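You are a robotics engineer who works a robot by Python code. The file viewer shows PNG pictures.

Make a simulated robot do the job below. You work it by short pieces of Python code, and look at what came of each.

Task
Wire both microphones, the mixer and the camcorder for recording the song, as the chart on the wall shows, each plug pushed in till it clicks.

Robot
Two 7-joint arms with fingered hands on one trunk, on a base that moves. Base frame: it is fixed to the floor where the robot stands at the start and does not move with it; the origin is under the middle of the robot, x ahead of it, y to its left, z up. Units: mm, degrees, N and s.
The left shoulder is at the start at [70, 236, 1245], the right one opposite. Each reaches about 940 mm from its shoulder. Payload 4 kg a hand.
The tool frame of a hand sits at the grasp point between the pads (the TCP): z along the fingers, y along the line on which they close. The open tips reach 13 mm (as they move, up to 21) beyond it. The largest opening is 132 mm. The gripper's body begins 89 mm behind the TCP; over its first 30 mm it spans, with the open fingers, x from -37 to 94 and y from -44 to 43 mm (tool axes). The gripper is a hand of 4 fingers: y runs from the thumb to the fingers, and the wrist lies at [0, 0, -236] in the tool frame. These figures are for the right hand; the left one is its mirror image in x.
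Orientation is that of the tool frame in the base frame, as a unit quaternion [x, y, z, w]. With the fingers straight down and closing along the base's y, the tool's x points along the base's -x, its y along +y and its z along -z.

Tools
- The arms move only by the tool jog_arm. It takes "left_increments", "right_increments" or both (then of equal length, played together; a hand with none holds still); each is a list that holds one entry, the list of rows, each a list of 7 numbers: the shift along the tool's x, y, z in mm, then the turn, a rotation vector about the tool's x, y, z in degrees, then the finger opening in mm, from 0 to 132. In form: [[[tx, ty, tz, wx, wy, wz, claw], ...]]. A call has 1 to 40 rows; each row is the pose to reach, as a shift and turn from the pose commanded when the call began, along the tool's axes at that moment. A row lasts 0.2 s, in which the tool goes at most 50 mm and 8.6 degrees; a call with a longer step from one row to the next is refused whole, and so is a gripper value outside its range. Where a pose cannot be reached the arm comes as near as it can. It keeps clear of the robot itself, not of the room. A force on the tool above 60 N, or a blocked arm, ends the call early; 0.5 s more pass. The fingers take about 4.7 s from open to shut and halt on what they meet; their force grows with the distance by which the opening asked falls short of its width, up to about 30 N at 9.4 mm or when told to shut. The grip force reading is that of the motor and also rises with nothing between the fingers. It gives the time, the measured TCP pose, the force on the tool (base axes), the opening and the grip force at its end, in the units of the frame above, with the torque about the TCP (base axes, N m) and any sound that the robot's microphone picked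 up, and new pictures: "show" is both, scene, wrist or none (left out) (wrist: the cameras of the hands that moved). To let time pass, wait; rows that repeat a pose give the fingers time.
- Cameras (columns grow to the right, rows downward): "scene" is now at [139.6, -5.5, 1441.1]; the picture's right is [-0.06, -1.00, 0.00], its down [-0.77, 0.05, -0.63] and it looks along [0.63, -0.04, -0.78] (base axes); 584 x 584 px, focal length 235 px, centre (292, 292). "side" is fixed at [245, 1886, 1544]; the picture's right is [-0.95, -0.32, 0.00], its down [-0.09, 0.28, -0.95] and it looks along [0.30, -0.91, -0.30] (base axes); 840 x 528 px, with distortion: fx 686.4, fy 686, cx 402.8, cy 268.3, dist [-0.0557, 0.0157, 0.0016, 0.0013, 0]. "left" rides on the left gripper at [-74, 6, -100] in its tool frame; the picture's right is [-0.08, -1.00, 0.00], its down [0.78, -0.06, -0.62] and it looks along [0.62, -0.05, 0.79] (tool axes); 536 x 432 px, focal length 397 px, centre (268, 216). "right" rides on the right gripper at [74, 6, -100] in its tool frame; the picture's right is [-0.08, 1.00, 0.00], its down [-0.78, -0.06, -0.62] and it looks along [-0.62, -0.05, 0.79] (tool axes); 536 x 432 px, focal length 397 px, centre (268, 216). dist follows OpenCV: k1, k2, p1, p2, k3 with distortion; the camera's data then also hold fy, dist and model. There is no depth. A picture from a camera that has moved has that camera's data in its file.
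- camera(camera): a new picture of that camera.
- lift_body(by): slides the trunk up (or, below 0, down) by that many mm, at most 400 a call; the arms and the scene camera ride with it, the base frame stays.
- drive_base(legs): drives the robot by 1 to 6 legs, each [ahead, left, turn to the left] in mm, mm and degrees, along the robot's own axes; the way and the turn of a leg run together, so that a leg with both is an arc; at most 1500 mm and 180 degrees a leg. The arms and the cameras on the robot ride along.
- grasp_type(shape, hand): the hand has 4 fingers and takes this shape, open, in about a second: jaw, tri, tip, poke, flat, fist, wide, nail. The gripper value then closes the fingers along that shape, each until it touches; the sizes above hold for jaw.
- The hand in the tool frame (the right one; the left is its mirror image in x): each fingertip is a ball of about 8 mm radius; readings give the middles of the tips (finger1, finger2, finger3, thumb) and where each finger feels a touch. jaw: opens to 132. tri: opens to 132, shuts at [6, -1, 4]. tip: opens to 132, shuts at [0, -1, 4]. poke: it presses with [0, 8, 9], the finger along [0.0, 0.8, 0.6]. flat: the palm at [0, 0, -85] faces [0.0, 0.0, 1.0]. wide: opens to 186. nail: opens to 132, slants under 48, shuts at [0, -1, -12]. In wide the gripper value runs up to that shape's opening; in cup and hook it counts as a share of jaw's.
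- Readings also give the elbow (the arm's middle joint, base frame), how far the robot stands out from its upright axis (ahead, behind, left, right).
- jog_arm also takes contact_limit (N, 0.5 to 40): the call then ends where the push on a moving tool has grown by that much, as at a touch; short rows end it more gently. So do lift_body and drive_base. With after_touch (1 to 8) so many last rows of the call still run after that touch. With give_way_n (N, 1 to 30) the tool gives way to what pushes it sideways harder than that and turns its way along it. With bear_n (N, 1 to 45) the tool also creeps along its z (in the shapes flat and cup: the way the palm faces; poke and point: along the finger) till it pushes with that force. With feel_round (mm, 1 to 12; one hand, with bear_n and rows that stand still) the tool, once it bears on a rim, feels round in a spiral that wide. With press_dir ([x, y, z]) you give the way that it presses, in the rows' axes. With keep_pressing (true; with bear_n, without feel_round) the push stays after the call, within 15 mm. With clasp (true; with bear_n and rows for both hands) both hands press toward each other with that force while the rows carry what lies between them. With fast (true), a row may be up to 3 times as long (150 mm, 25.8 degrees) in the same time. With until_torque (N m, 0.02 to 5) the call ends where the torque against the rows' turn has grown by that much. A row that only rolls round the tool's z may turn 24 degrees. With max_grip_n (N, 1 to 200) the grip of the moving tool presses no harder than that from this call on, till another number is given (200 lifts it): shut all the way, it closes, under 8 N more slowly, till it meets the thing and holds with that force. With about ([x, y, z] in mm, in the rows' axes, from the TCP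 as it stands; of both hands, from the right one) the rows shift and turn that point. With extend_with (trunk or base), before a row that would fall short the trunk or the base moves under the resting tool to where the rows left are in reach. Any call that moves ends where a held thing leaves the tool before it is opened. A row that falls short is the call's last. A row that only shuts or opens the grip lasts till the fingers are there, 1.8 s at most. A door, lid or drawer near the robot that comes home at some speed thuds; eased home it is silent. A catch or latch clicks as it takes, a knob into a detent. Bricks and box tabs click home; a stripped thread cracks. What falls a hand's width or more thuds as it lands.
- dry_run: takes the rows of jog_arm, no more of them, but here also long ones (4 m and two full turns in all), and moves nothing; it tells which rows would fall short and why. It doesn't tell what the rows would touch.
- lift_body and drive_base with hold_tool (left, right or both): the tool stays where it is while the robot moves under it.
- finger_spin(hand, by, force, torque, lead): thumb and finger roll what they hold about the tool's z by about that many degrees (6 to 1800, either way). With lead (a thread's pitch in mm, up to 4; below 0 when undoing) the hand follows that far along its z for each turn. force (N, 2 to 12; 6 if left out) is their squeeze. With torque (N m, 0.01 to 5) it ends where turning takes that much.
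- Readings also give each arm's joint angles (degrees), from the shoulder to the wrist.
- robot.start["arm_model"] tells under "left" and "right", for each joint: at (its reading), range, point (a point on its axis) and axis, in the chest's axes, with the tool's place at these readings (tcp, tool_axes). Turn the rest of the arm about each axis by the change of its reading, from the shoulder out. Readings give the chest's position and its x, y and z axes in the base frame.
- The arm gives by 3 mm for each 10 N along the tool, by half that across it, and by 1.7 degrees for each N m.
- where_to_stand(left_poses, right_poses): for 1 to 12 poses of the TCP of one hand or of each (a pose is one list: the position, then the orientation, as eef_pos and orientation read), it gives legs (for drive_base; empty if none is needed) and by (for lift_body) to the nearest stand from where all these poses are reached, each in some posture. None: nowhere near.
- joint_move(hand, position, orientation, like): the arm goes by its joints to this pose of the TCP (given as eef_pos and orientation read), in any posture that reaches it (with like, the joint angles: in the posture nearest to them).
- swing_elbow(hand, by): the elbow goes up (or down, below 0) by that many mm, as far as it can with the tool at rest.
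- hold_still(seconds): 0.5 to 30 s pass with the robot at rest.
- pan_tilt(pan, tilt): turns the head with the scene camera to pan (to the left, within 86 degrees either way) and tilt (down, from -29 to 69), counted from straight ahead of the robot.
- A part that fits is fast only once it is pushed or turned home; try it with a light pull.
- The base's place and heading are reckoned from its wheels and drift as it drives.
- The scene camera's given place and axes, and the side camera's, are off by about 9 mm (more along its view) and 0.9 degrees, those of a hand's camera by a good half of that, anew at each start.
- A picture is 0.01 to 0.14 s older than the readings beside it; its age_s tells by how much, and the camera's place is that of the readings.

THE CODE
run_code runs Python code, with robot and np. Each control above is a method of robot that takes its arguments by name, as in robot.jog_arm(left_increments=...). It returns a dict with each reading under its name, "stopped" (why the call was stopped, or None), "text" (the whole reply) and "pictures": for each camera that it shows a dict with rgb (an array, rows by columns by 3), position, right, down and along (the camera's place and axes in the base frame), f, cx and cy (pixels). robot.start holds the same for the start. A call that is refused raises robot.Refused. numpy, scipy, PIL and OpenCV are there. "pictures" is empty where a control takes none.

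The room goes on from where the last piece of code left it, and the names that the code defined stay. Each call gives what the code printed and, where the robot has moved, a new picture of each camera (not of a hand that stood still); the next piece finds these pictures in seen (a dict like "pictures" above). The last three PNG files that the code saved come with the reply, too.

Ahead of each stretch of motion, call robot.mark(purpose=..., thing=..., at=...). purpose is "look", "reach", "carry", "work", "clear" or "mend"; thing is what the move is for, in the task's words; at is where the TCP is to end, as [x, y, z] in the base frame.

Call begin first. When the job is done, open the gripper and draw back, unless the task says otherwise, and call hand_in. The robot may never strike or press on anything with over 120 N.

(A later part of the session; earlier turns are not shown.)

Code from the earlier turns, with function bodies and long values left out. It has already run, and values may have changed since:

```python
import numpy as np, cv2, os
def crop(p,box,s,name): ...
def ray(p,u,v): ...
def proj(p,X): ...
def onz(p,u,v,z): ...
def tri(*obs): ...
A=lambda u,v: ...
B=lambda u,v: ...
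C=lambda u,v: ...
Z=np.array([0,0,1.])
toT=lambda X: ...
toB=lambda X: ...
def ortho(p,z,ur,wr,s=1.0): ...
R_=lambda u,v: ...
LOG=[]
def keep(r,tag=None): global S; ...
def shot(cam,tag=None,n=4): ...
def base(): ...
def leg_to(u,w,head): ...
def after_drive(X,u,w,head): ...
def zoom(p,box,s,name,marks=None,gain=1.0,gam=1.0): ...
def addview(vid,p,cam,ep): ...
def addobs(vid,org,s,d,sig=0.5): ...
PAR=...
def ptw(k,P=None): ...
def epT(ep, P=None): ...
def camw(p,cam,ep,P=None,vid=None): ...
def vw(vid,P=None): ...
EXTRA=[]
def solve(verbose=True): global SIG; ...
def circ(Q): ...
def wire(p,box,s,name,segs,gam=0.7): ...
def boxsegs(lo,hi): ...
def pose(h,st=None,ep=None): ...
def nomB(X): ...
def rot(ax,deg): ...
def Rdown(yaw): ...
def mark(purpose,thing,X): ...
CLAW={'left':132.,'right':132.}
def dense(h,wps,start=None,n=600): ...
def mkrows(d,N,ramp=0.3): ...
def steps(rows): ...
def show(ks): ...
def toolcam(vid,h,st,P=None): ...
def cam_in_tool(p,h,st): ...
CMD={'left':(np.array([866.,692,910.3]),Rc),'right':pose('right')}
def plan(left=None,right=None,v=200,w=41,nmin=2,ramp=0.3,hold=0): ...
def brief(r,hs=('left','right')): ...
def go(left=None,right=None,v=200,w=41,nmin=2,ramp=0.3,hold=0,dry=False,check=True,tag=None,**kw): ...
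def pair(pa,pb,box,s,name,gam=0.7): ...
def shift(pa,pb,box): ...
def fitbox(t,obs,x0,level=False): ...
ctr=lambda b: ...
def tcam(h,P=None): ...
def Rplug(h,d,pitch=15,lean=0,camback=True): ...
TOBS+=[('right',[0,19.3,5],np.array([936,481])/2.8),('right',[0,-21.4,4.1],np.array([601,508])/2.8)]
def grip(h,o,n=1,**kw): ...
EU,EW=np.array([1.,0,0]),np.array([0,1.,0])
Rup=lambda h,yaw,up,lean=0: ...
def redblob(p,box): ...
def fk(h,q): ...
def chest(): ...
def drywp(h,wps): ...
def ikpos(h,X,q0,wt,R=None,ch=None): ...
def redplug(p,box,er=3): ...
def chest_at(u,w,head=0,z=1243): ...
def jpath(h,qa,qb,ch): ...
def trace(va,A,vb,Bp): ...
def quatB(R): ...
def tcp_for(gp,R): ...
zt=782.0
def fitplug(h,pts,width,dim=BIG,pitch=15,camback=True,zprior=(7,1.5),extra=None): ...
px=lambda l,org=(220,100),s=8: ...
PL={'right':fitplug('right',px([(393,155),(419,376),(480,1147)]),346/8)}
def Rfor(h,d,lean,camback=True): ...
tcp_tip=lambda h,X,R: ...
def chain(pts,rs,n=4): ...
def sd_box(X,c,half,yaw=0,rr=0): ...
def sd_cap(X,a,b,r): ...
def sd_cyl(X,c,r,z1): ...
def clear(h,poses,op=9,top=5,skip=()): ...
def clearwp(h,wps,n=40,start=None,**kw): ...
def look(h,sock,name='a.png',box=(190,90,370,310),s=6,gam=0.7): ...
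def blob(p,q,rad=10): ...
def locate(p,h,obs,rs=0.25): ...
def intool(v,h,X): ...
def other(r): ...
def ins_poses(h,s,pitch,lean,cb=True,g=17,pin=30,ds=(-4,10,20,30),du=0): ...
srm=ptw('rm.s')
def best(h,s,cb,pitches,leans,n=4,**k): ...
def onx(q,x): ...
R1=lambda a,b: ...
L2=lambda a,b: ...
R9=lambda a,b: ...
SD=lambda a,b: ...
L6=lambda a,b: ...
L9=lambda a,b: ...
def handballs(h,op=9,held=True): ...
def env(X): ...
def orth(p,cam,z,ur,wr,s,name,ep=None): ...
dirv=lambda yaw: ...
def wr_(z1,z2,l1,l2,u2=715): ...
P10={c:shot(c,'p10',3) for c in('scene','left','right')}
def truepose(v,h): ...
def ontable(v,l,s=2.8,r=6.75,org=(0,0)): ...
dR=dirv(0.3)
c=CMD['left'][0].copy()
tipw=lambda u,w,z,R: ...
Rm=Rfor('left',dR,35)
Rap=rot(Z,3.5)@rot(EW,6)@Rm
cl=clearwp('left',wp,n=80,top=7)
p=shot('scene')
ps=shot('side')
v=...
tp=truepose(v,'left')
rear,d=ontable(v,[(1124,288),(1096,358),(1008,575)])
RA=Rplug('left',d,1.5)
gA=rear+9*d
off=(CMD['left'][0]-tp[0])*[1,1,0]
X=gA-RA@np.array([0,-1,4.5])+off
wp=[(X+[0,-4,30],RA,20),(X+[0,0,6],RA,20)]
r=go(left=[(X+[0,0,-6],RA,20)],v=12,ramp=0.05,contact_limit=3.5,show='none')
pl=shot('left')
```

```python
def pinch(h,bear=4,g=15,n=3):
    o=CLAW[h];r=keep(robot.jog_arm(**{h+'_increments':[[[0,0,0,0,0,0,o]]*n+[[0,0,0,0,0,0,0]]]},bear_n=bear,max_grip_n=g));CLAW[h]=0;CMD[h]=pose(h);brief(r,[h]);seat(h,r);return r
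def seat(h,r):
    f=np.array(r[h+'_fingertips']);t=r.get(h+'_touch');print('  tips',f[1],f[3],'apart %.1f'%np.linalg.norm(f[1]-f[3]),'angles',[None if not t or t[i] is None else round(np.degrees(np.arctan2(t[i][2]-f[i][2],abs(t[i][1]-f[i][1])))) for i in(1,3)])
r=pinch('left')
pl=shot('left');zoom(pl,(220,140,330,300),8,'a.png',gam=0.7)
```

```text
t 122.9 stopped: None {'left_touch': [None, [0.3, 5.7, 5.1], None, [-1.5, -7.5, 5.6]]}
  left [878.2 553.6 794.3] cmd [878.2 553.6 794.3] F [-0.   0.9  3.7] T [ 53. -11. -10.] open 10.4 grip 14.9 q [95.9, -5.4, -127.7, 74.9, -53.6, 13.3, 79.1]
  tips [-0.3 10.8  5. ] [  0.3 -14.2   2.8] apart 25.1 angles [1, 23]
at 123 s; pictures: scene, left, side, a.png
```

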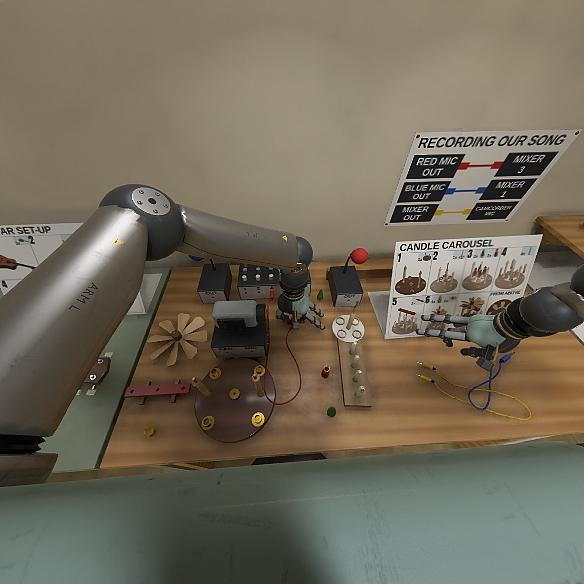

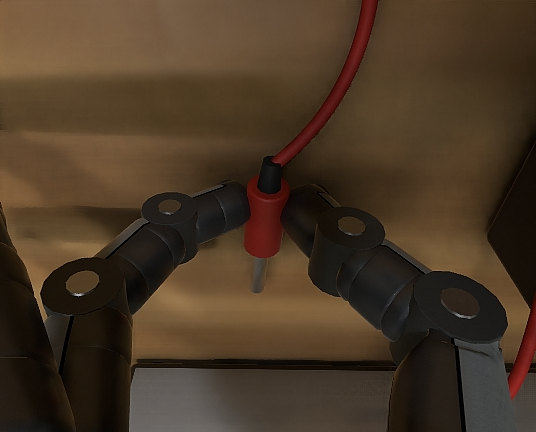

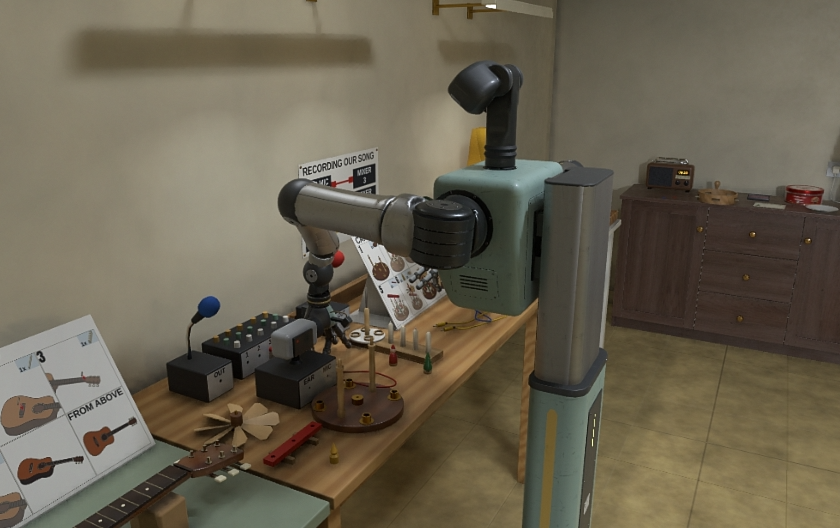

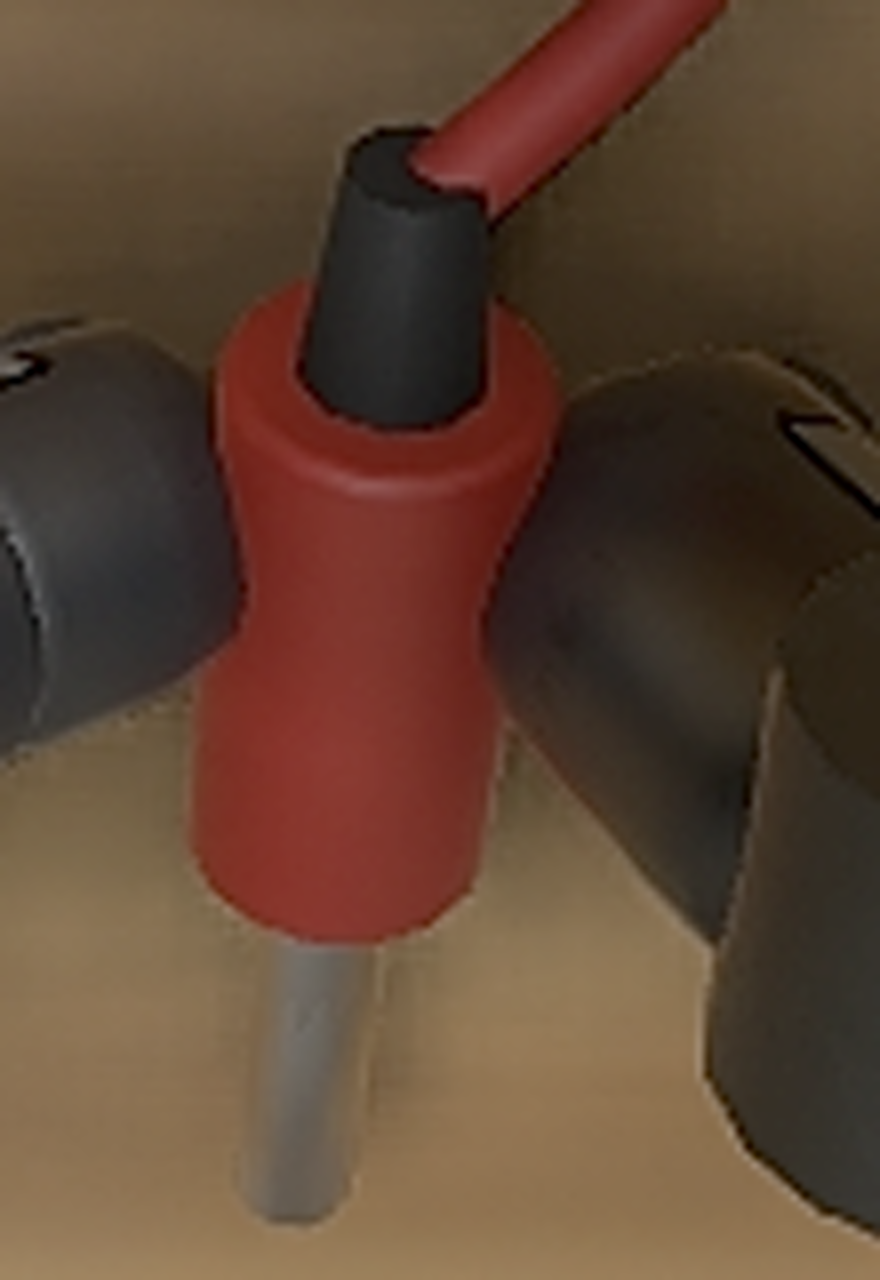

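```python
fitplug('left',px([(412,168),(389,385),(294,1180)],(220,140)),348/8,pitch=3,zprior=(6.3,5))
PL['left']=fitplug('left',px([(412,168),(389,385),(294,1180)],(220,140)),None,pitch=3,zprior=(6.0,1.0))
SIDEOPEN=False
c=CMD['left'][0].copy();Rm=Rfor('left',dR,35);Rap=rot(Z,2)@rot(EW,3)@Rm
wp=[(c+[0,-1,14],),tipw(932,520,824,rot(EW,1)@Rfor('left',dR,12)),tipw(940,470,828,Rap),tipw(927,425,827,Rap),tipw(927,400,826,Rap)]
print(clearwp('left',wp,n=80,top=7));print(clearwp('left',wp+[tipw(931,srm[1],srm[2],Rap),tipw(940,srm[1],srm[2],Rm),tipw(965,srm[1],srm[2],Rm)],n=120,top=7))
```

```text
rear [-10.3  -0.    0.3] pitch,yaw [7.2 0.1] grip from front 16.0 z at pinch 1.6 res [ 0.4 -0.4 -0.5  0.5  0.1 -0.1 -0.5 -0.9  0.8]
rear [-7.1 -0.3  5.3] pitch,yaw [5.1 0.2] grip from front 19.2 z at pinch 6.0 res [ 0.3  0.2 -0.4 -0.3  0.1  0.1 -0.   0.4]
[(-0.7, 'table', 'finger', 0), (4.5, 'needle', 'side+1', 78), (5.7, 'rings', 'thumb', 79), (8.3, 'spindle', 'side+1', 69), (11.7, 'disc', 'thumb', 79), (20.8, 'rm', 'side-1', 43), (28.1, 'cc', 'thumb', 0)]
[(-0.7, 'table', 'finger', 0), (3.1, 'disc', 'thumb', 109), (3.2, 'needle', 'side+1', 94), (4.2, 'rings', 'thumb', 95), (8.4, 'spindle', 'side+1', 78), (10.5, 'rm', 'thumb', 119), (12.7, 'sign', 'side+1', 104)]
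at 123 s; pictures: none, as the robot has not moved
```

```python
Lp=[l for l in LOG if l[1]=='left'];pdrop=Lp[-3][2];print([l[0] for l in Lp[-6:]],Lp[-3][3]['left_gripper_width'])
TOBS[:]=[t for t in TOBS if t[0]=='right']+[('left',[0,-0.4,4.5],np.array([761,578])/2.8)]*2
addview('left10',P10['left'],'left',2);addobs('left10',(0,0),1,{k:blob(P10['left'],q,rad) for k,q,rad in(('mx.sEAR',(240,318),7),('mx.sOUT',(149,309),7),('mx.s2',(409,334),10))})
addview('left11',pdrop,'left',2);addobs('left11',(0,0),1,{'mx.sEAR':blob(pdrop,(343,364),8),'mx.sOUT':blob(pdrop,(249,337),8),'rm.FLb':(244/2.8,478/2.8,4)})
Rp=[l for l in LOG if l[1]=='right' and abs(l[3]['clock']-86.3)<.05];addview('right11',Rp[-1][2],'right',2)
addobs('right11',(0,0),1,{'mx.s3':(288.2,258.3),'mx.s1':(432.4,165.3),'mx.sEAR':(174.4,331.4)})
def wcon(P):
    out=[]
    for h,q,wd,z in(('left',(220+389/8,140+385/8),348/8,5.3),('left',(220+435/8,130+388/8),346/8,7.6),('right',(220+419/8,100+376/8),346/8,5.0),('right',(190+477/6,90+473/6),255/6,3.0)):
        c=tcam(h,P);o,d=ray(c,*q);out.append(((o+d*397.1*13.5/wd/(d@c['along']))[2]-z)/1.0)
    return out
EXTRA.append(wcon)
solve();show(['zt','hs','H','bm','mx','cc','cc2','rm','m:left','m:right','ep1','ep2','p:needle','o:mxs1','o:mxs2','o:mxs3','o:mxsEAR','o:mxsOUT']);print(wcon(PAR))
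```

```text
['p10', None, None, None, None, None] 0.0
scene0 rms 0.57 [('cc.sMIC', array([ 2.5, -0.9]))]
scene1 rms 0.26 []
right0 rms 0.09 []
right1 rms 0.23 []
left1 rms 0.32 []
side rms 0.32 [('signBL', array([1.9, 0.1]))]
left2 rms 0.89 [('mx.FLb', array([ 0.2, -4.7])), ('cc.BRt', array([-1.7, -0.5]))]
left6 rms 0.36 []
side6 rms 0.32 []
right7 rms 0.43 []
right8 rms 0.16 []
scene9 rms 0.37 []
left9 rms 0.38 []
right9 rms 0.74 [('rm.BLt', array([ 2.8, -1. ]))]
left10 rms 0.39 []
left11 rms 0.99 [('rm.FLb', array([1.4, 2. ]))]
right11 rms 0.15 []
zt [782.22] [0.6]
hs [37.78] [0.3]
H [71.85] [0.3]
bm [975.0, 817.82, -0.16] [1.8 1.6 0.2]
mx [986.42, 608.89, 0.09] [1.5 1.6 0.2]
cc [803.21, 684.57, -1.55] [1.6 1.5 0.2]
cc2 [770.08, 712.72, -1.22] [1.6 1.5 0.2]
rm [934.04, 363.76, 0.33] [1.4 1.5 0.2]
m:left [0.48, -4.14, -2.1, 0.22, 0.1, -0.45] [0.6 0.6 0.6 0.1 0.1 0.1]
m:right [-1.67, 7.57, -1.44, 0.25, -0.36, 0.24] [0.5 0.4 0.6 0.1 0.1 0.1]
ep1 [-0.92, -2.63, -0.72] [1.4 1.4 0.1]
ep2 [-1.61, -3.69, -0.86] [1.5 1.5 0.1]
p:needle [835.48, 383.07, 943.22] [2.1 1.5 1.8]
o:mxs1 [99.36] [0.4]
o:mxs2 [54.51] [0.4]
o:mxs3 [9.55] [0.4]
o:mxsEAR [-45.34] [0.4]
o:mxsOUT [-95.44] [0.4]
[np.float64(-2.258533327422742), np.float64(-2.1157603768689253), np.float64(0.4729053743227496), np.float64(0.179691596063563)]
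at 123 s; pictures: none, as the robot has not moved
```

```python
CMD['left']=pose('left');CMD['right']=pose('right');srm=ptw('rm.s')
PL['left']=fitplug('left',px([(412,168),(389,385),(294,1180)],(220,140)),348/8,pitch=5,zprior=(6.0,2.5))
c=CMD['left'][0].copy();Rm=Rfor('left',dR,35);Rap=rot(Z,2)@rot(EW,5)@Rm
wp=[(c+[0,-1,14],),tipw(932,520,824,rot(EW,2)@Rfor('left',dR,12)),tipw(940,470,829,Rap),tipw(928,425,829,Rap),tipw(928,408,829,Rap)]
cl=clearwp('left',wp,n=80,top=7);print(cl);assert cl[1][0]>5
mark('carry','red lead plug to red mic',wp[-1][0])
r=go(left=wp,v=100,show='none');seat('left',r)
pl=shot('left');p=shot('scene');ps=shot('side');zoom(pl,(0,0,536,432),2.8,'a.png',gam=0.7);zoom(pl,(220,140,330,300),8,'b.png',gam=0.7);zoom(ps,(300,260,440,390),8,'c.png',gam=0.7)
```

```text
rear [-8.9  0.3  3.7] pitch,yaw [7.1 0.2] grip from front 17.3 z at pinch 4.8 res [ 0.4 -0.4 -0.5  0.5  0.1 -0.1 -0.5 -0.5  0.4]
[(-0.7, 'table', 'finger', 0), (8.6, 'needle', 'side+1', 79), (10.2, 'rings', 'thumb', 79), (13.2, 'spindle', 'side+1', 71), (15.2, 'disc', 'thumb', 79), (19.1, 'rm', 'side-1', 45), (28.8, 'cc', 'thumb', 0)]
t 126.1 stopped: None {'left_touch': [None, [0.4, 6.5, 5.4], None, [-0.2, -7.4, 5.4]]}
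  left [881.1 410.8 836.7] cmd [880.8 409.1 836.9] F [ 0.5  0.4 -0.5] T [ 21.  -6. -20.] open 10.4 grip 14.8 q [87.3, 5.0, -114.4, 80.2, -30.3, 4.9, 84.4]
  tips [-0.3 10.8  5. ] [  0.3 -14.2   2.8] apart 25.1 angles [5, 21]
at 126 s; pictures: scene, left, side, a.png, b.png, c.png
```

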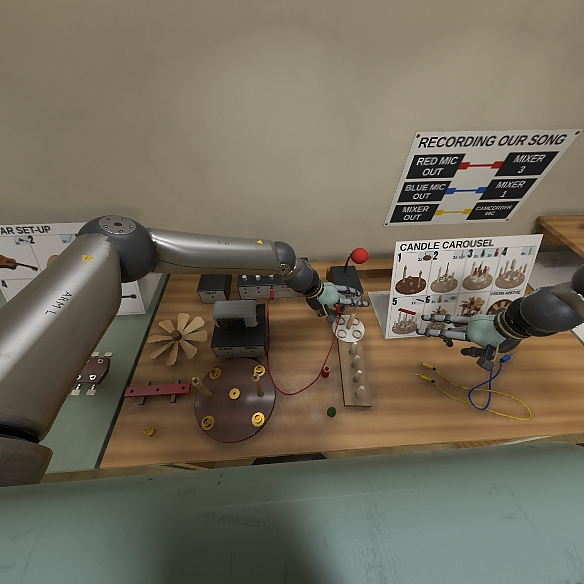

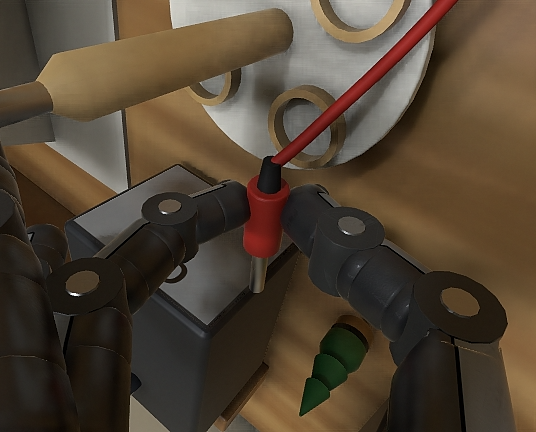

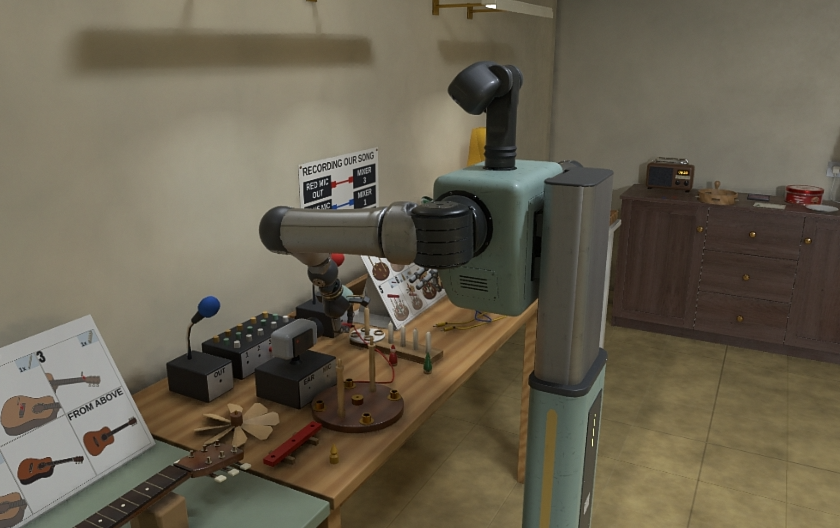

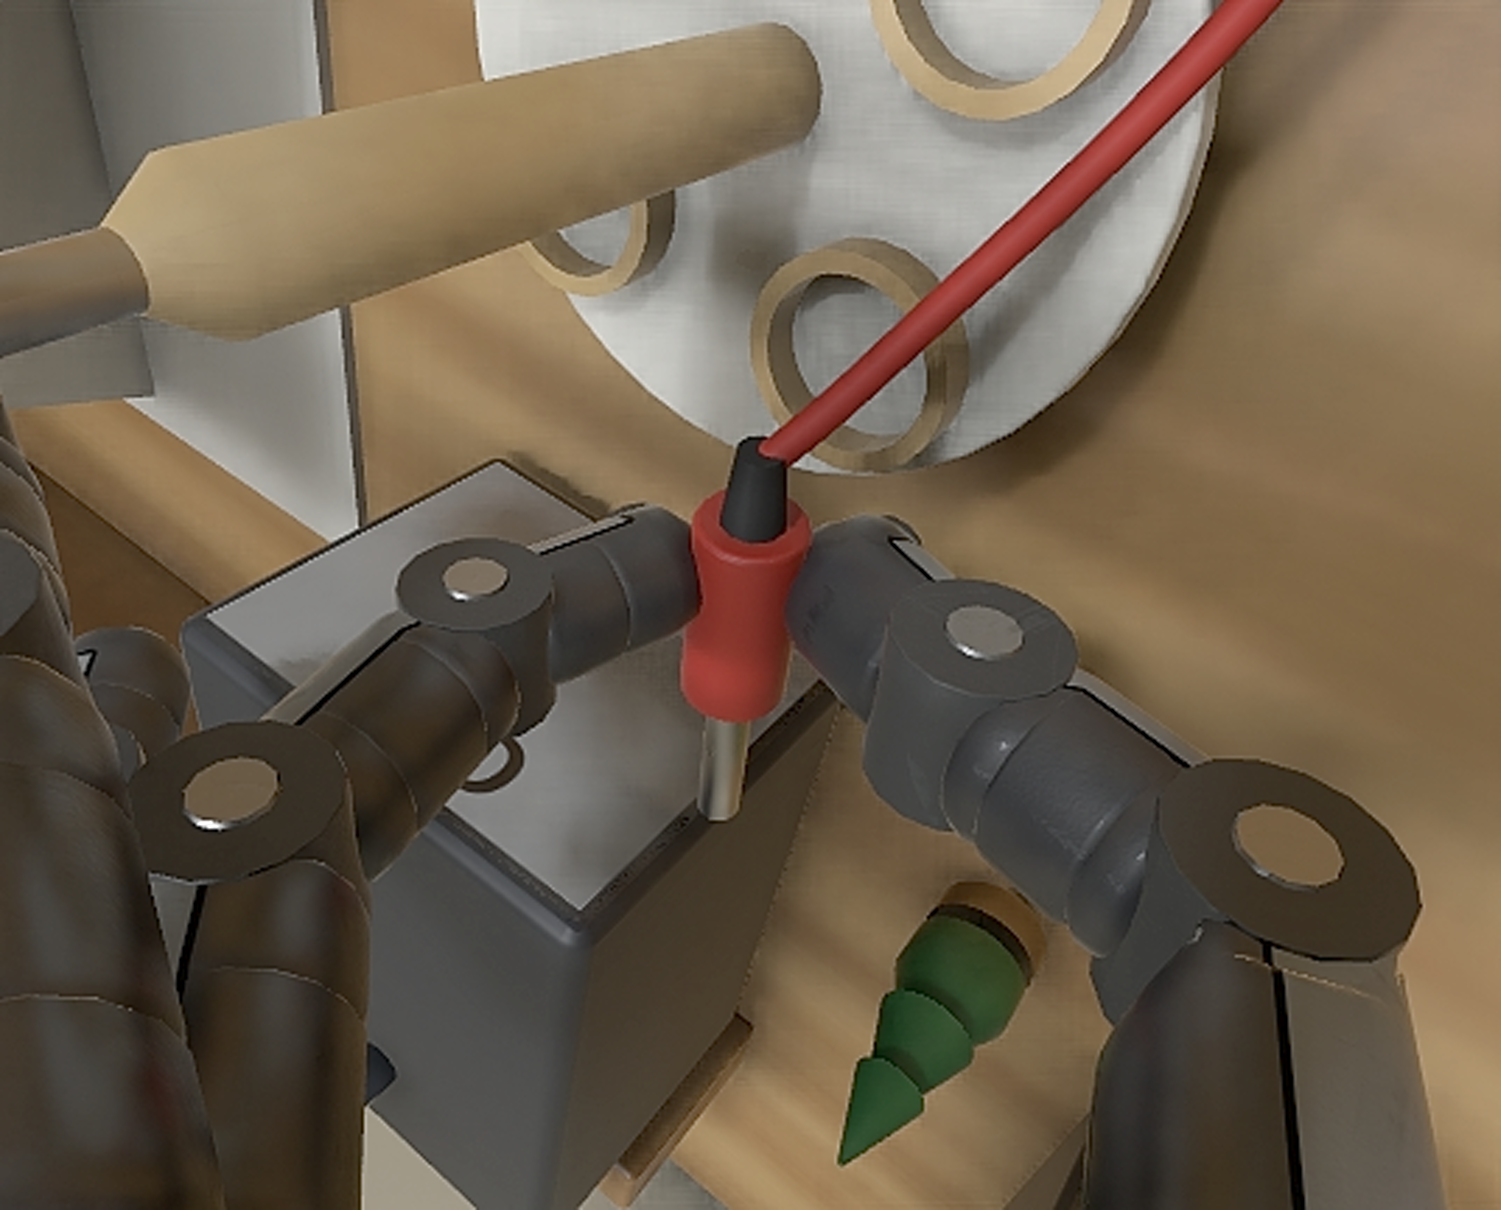

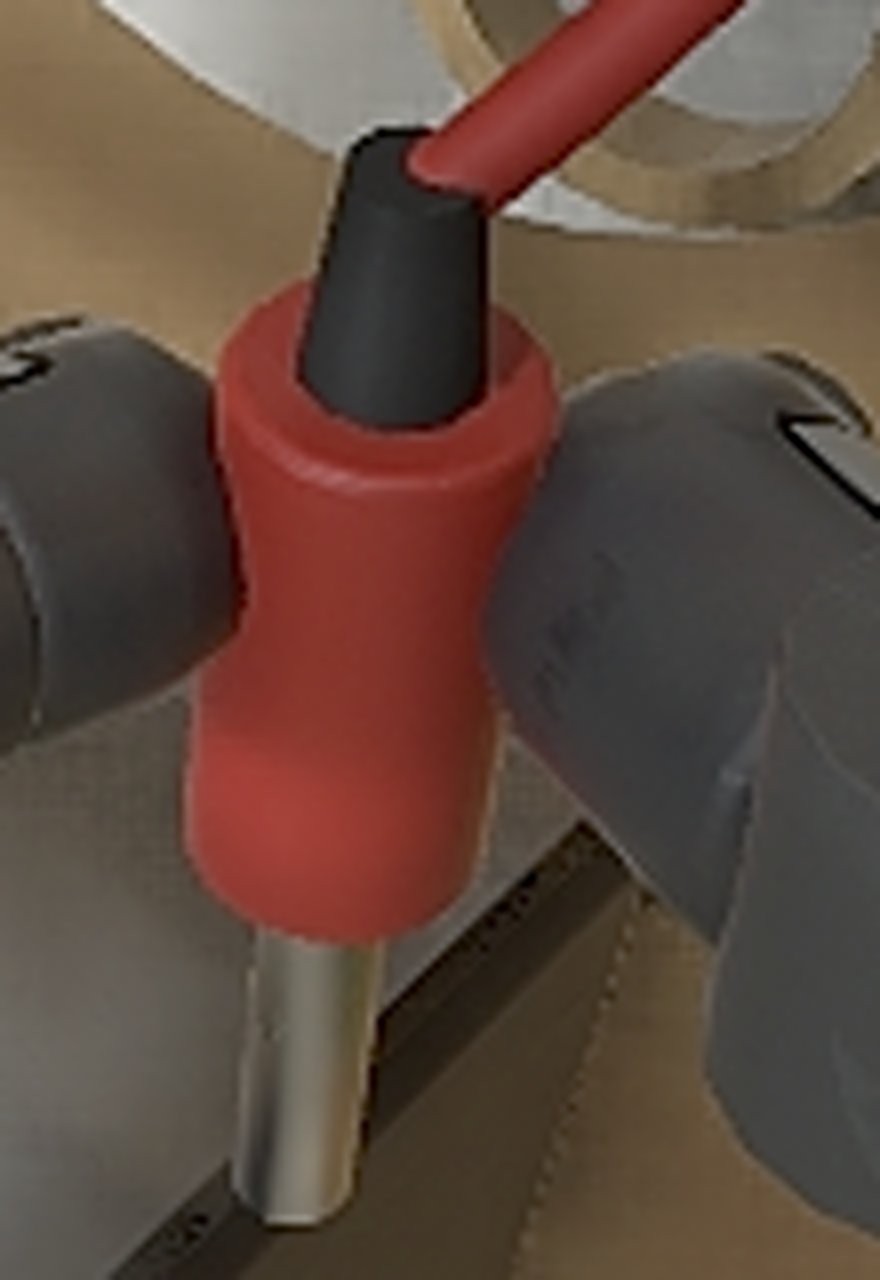

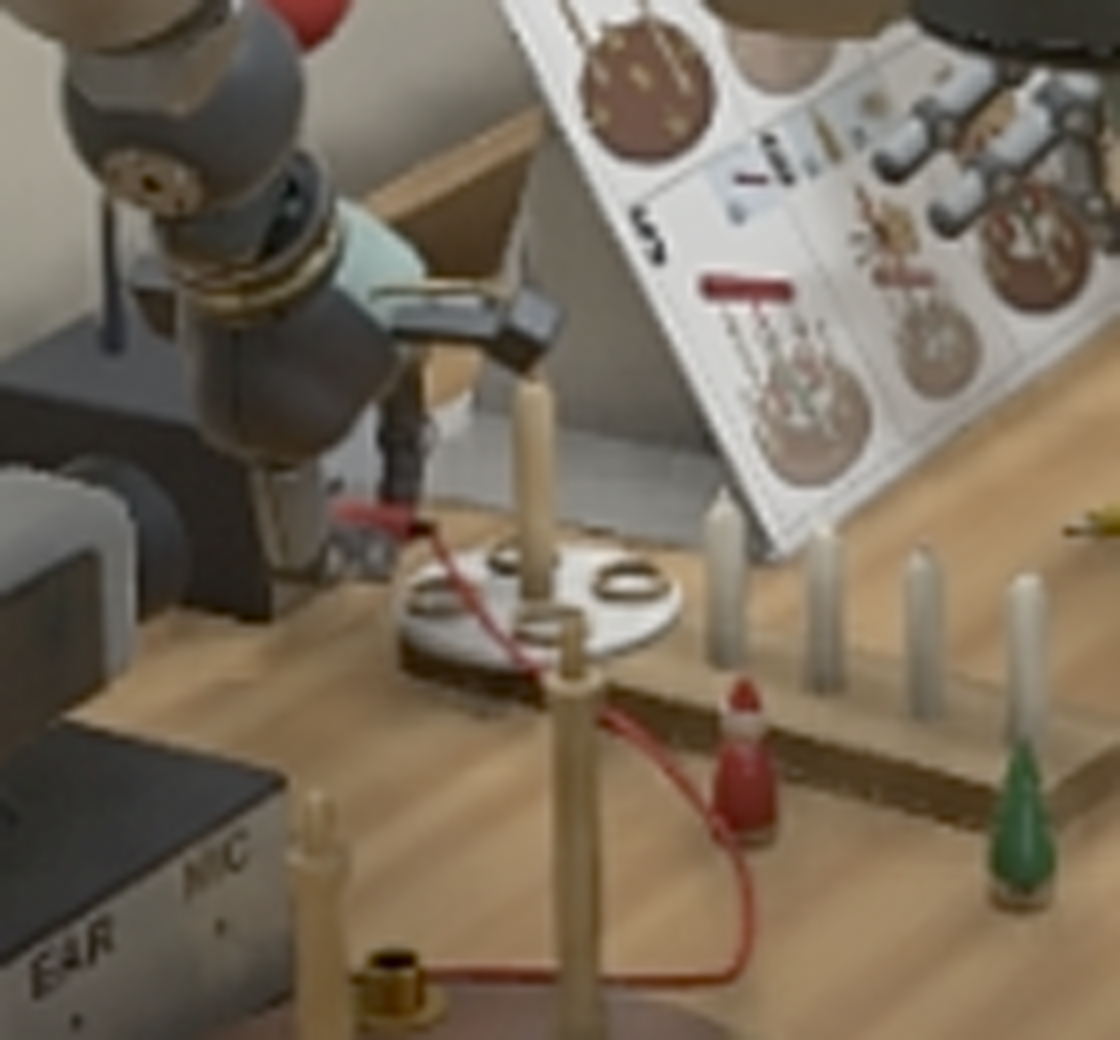

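```python
orth(p,'scene',zt+3,(580,940),(320,680),3.4,'a.png')
v=locate(pl,'left',{'rm.FLt':(577/2.8,946/2.8,2),'rm.FRt':(176/2.8,620/2.8,2),'rm.FRb':(497/2.8,455/2.8,2),'tree2':(838/2.8,1166/2.8,2)})
tp=truepose(v,'left');print(tp[0],CMD['left'][0],'tip',tp[0]+tp[1]@PL['left']['tip'])
print('spindle',onz(v,772/2.8,82/2.8,zt+19.5),tri((v,120/2.8,270/2.8),SD(537,264)))
```

```text
camera offset [ 0.3  1.7 -0.2  0.  -0.   0. ] +- [1.3 0.7 0.7] res [[0.4, -1.1], [0.1, 0.6], [-0.2, -0.2], [-0.3, 1.0]]
[879.8 411.9 836.3] [880.8 409.1 836.9] tip [927.  411.1 828.3]
spindle [837.2 381.1 801.5] (array([835.5, 385.2, 884.8]), array([0.1, 0.1]))
at 126 s; pictures: a.png
```

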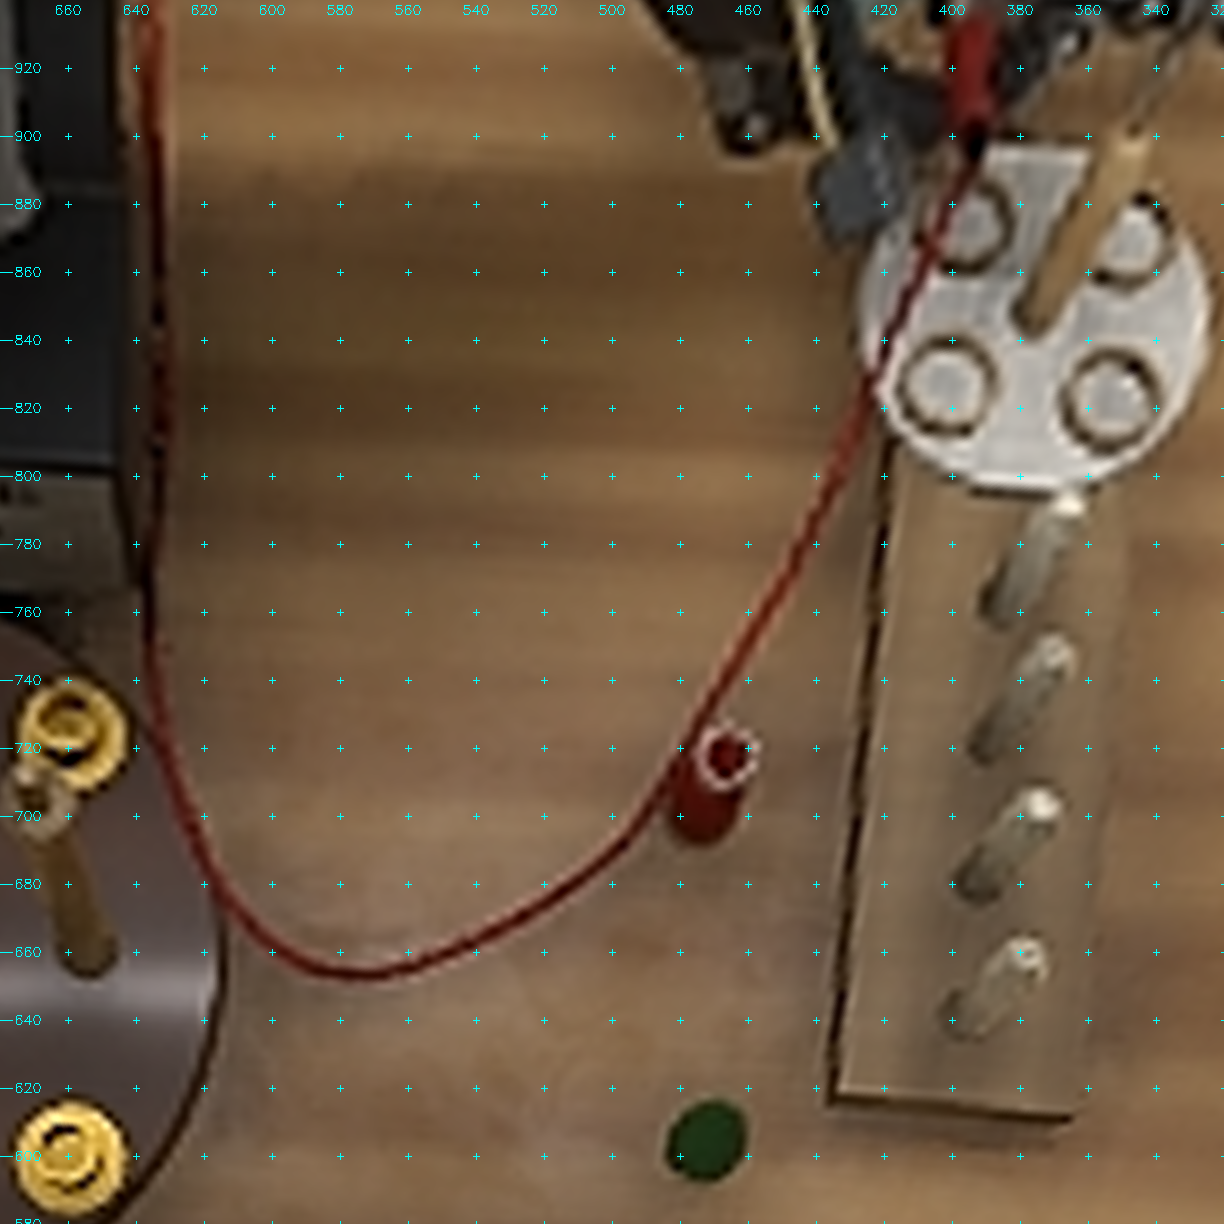

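```python
off=CMD['left'][0]-tp[0]
wp=[tipw(929.5,385,825,Rap),tipw(930,srm[1]+1,srm[2]+0.5,Rap)]
print(clearwp('left',wp,start=tp,top=5))
wp=[(a+off,b) for a,b in wp]
mark('carry','red lead plug to red mic',wp[-1][0])
r=go(left=wp,v=40,show='none')
pl=look('left',srm,box=(170,130,370,350));p=shot('scene');orth(p,'scene',zt+3,(580,940),(320,680),3,'b.png');zoom(pl,(0,0,536,432),2.8,'c.png',gam=0.7)
```

```text
[(5.7, 'rings', 'thumb', 22), (6.3, 'needle', 'side+1', 36), (6.5, 'disc', 'thumb', 39), (13.7, 'sign', 'side+1', 39), (16.3, 'spindle', 'side+1', 0)]
t 127.9 stopped: None {'left_touch': [None, [0.4, 5.8, 4.8], None, [0.6, -7.2, 4.3]]}
  left [885.3 363.1 827.3] cmd [883.8 362.8 829. ] F [-0.7  0.5 -0.2] T [21. -6. 10.] open 10.4 grip 15.0 q [84.9, -2.6, -113.4, 70.9, -31.4, 6.3, 84.2]
tip-socket [-1.6 -1.4 -0.8] dir [57.   2.6 -5.2] pred px sock [518.1 972. ] tip [518.4 965.1]
at 128 s; pictures: scene, left, side, a.png, b.png, c.png
```

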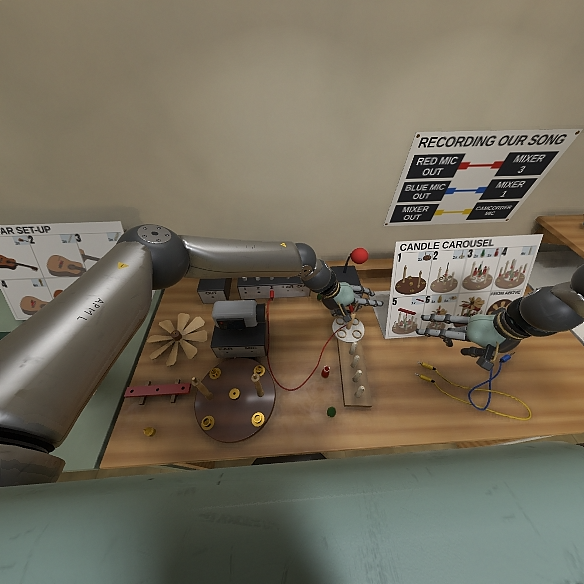

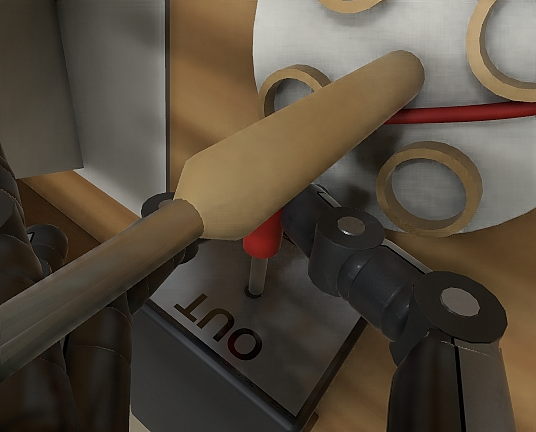

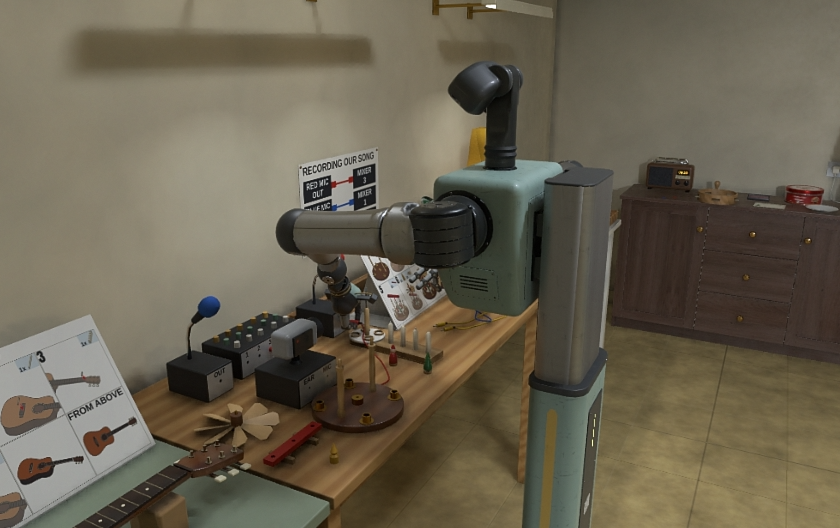

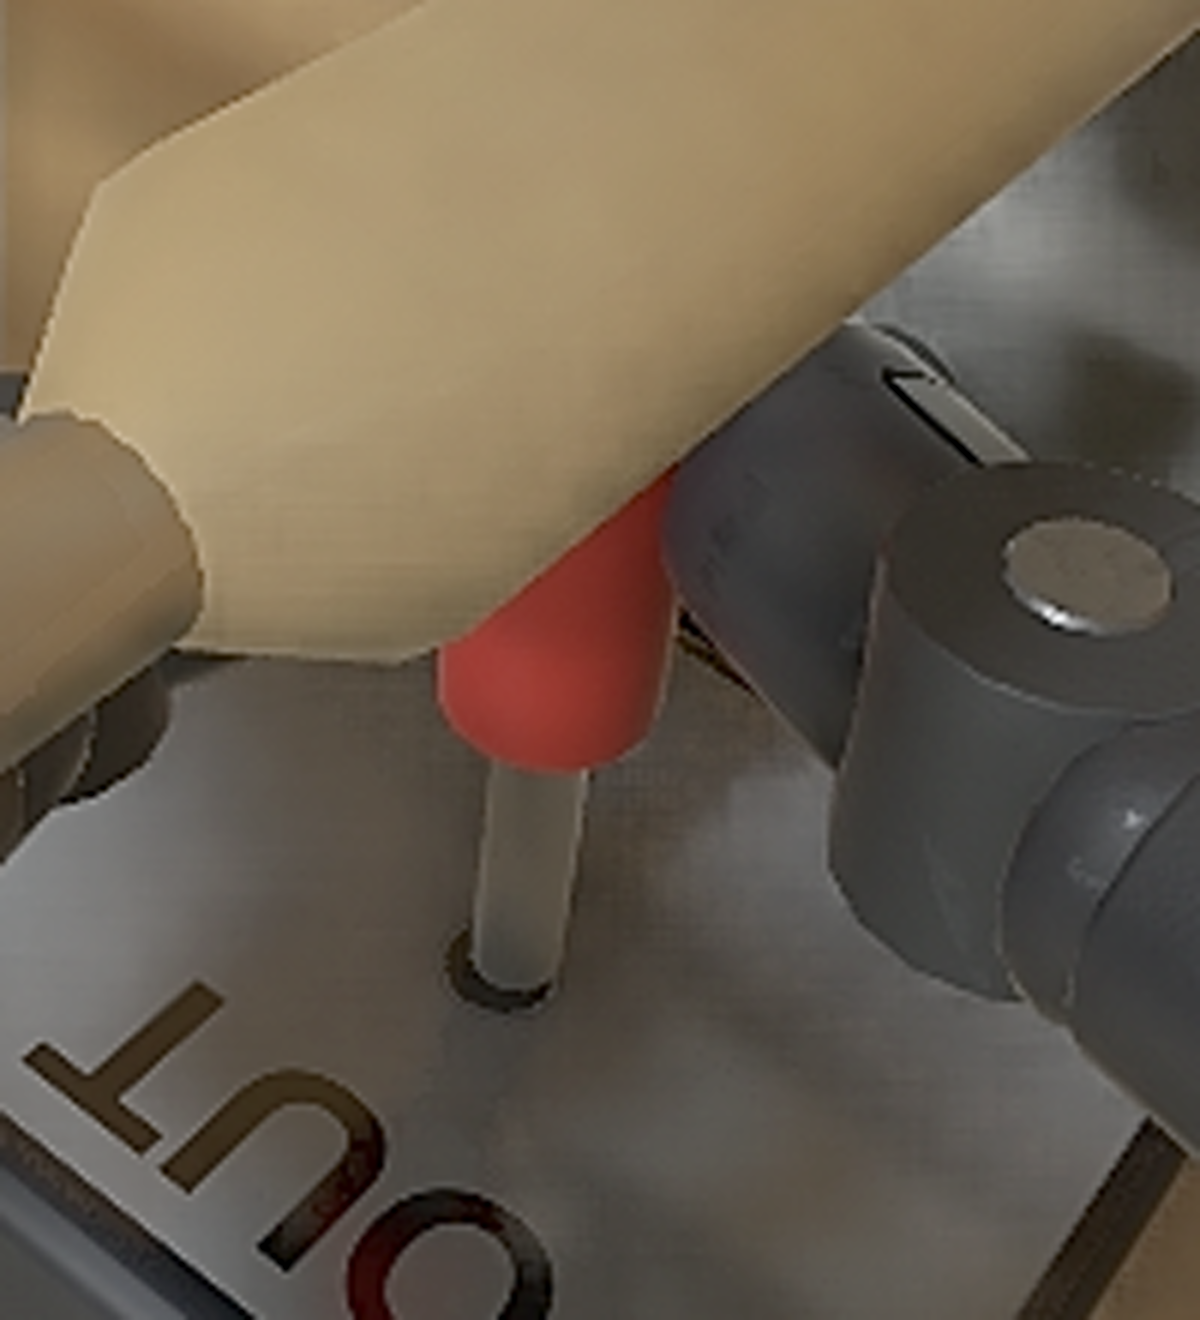

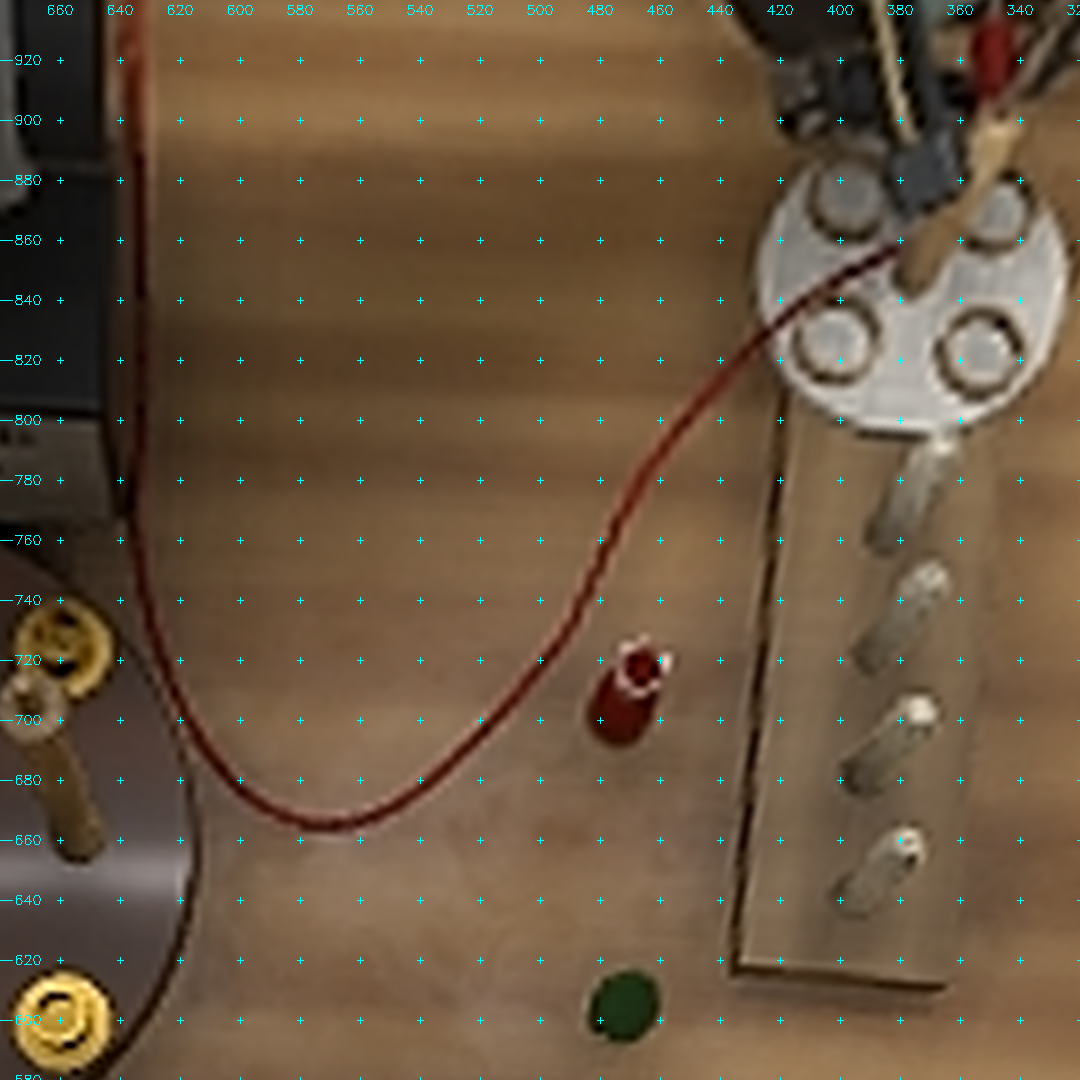

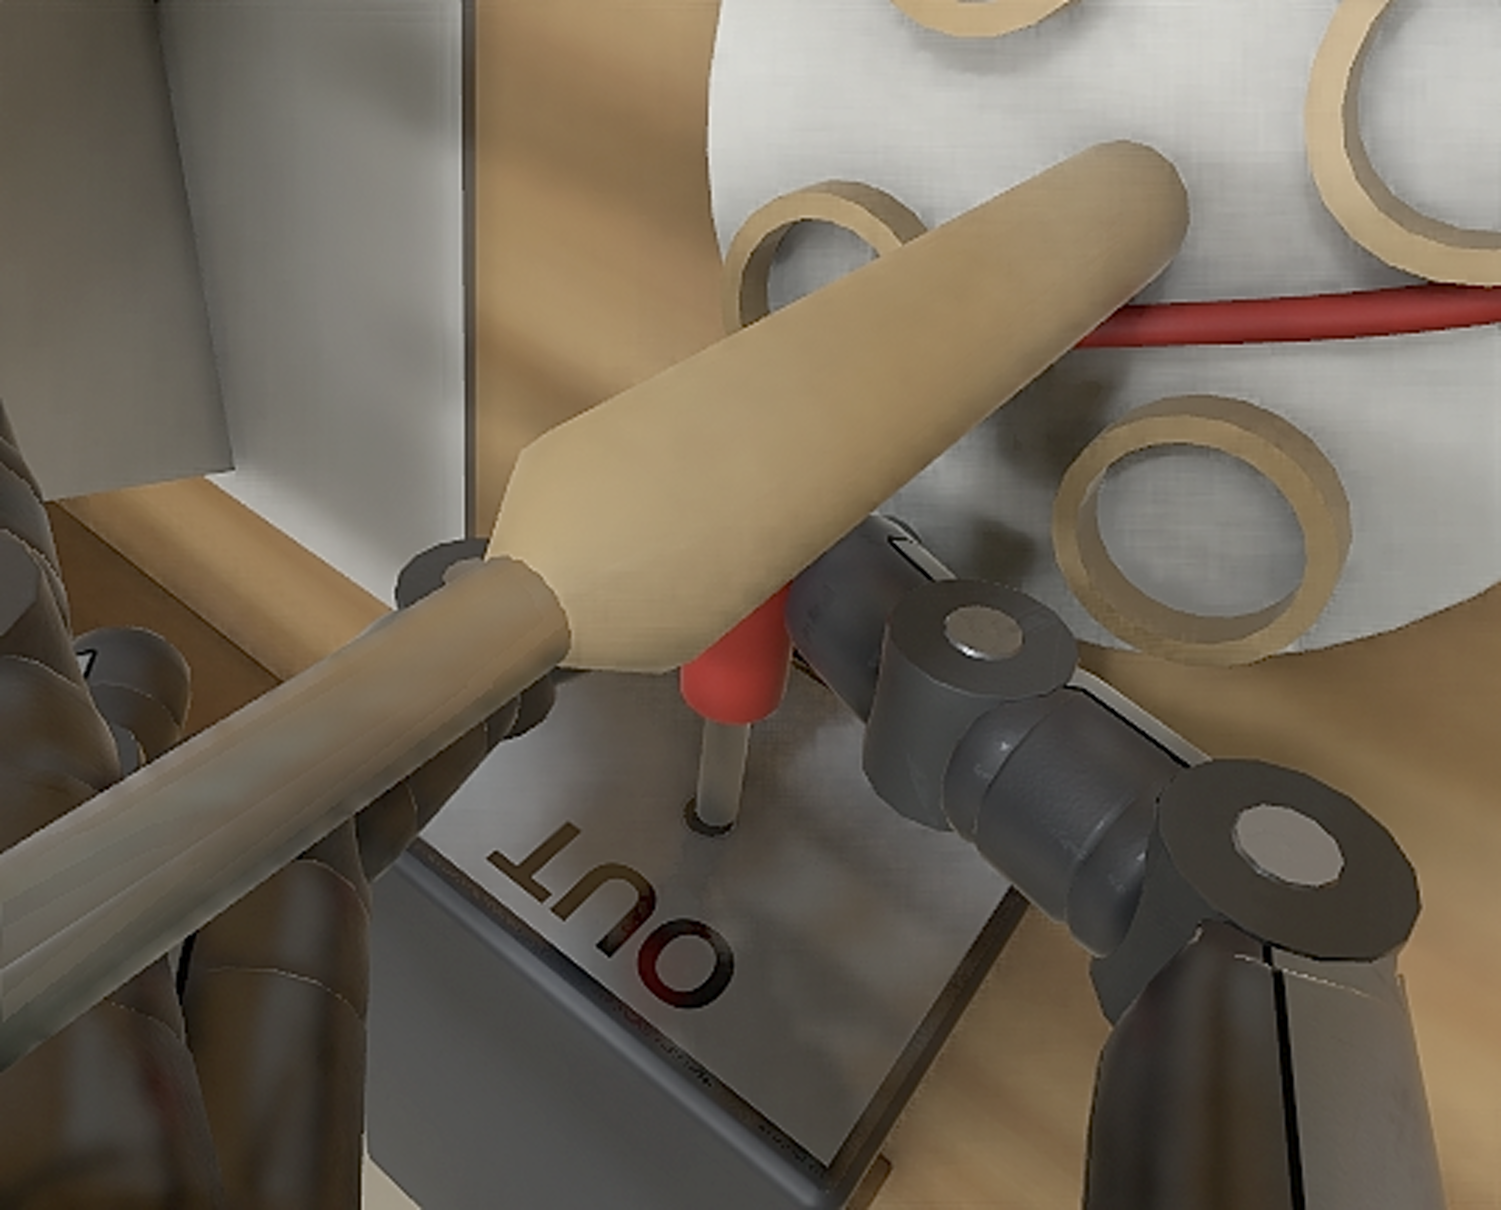

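```python
import inspect, time
print(CMD, CLAW, PL, off, dR)
print(pose('left'))
pl=look('left',srm,box=(170,130,370,350))
```

```text
{'left': (array([883.8, 362.8, 829. ]), array([[ 1. ,  0.1,  0.1],
       [ 0.1, -0.8, -0.6],
       [ 0. ,  0.6, -0.8]])), 'right': (array([711.8, 139.6, 890.3]), array([[-0.8,  0.6,  0.2],
       [ 0.6,  0.8,  0. ],
       [-0.1,  0.1, -1. ]]))} {'left': np.float64(0.0), 'right': np.float64(20.0)} {'right': {'rear': array([11.3, -0.6,  4.2]), 'd': array([-1. , -0. ,  0.2]), 'tip': array([-43. ,  -1.2,  17.7]), 'front': array([-14.2,  -0.9,  10.5]), 'dim': {'boot': -10.7, 'tipc': 53.6, 'tip': 56.0, 'front': 26.3, 'dia': 13.5}}, 'left': {'rear': array([-8.9,  0.3,  3.7]), 'd': array([1. , 0. , 0.1]), 'tip': array([46.7,  0.5, 10.6]), 'front': array([17.2,  0.4,  7. ]), 'dim': {'boot': -10.7, 'tipc': 53.6, 'tip': 56.0, 'front': 26.3, 'dia': 13.5}}} [ 1.  -2.8  0.6] [1. 0. 0.]
(array([885.3, 363.1, 827.3]), array([[ 1. ,  0.1,  0.1],
       [ 0.1, -0.8, -0.6],
       [ 0. ,  0.6, -0.8]]))
tip-socket [-1.6 -1.4 -0.8] dir [57.   2.6 -5.2] pred px sock [518.1 972. ] tip [518.4 965.1]
at 128 s; pictures: a.png
```

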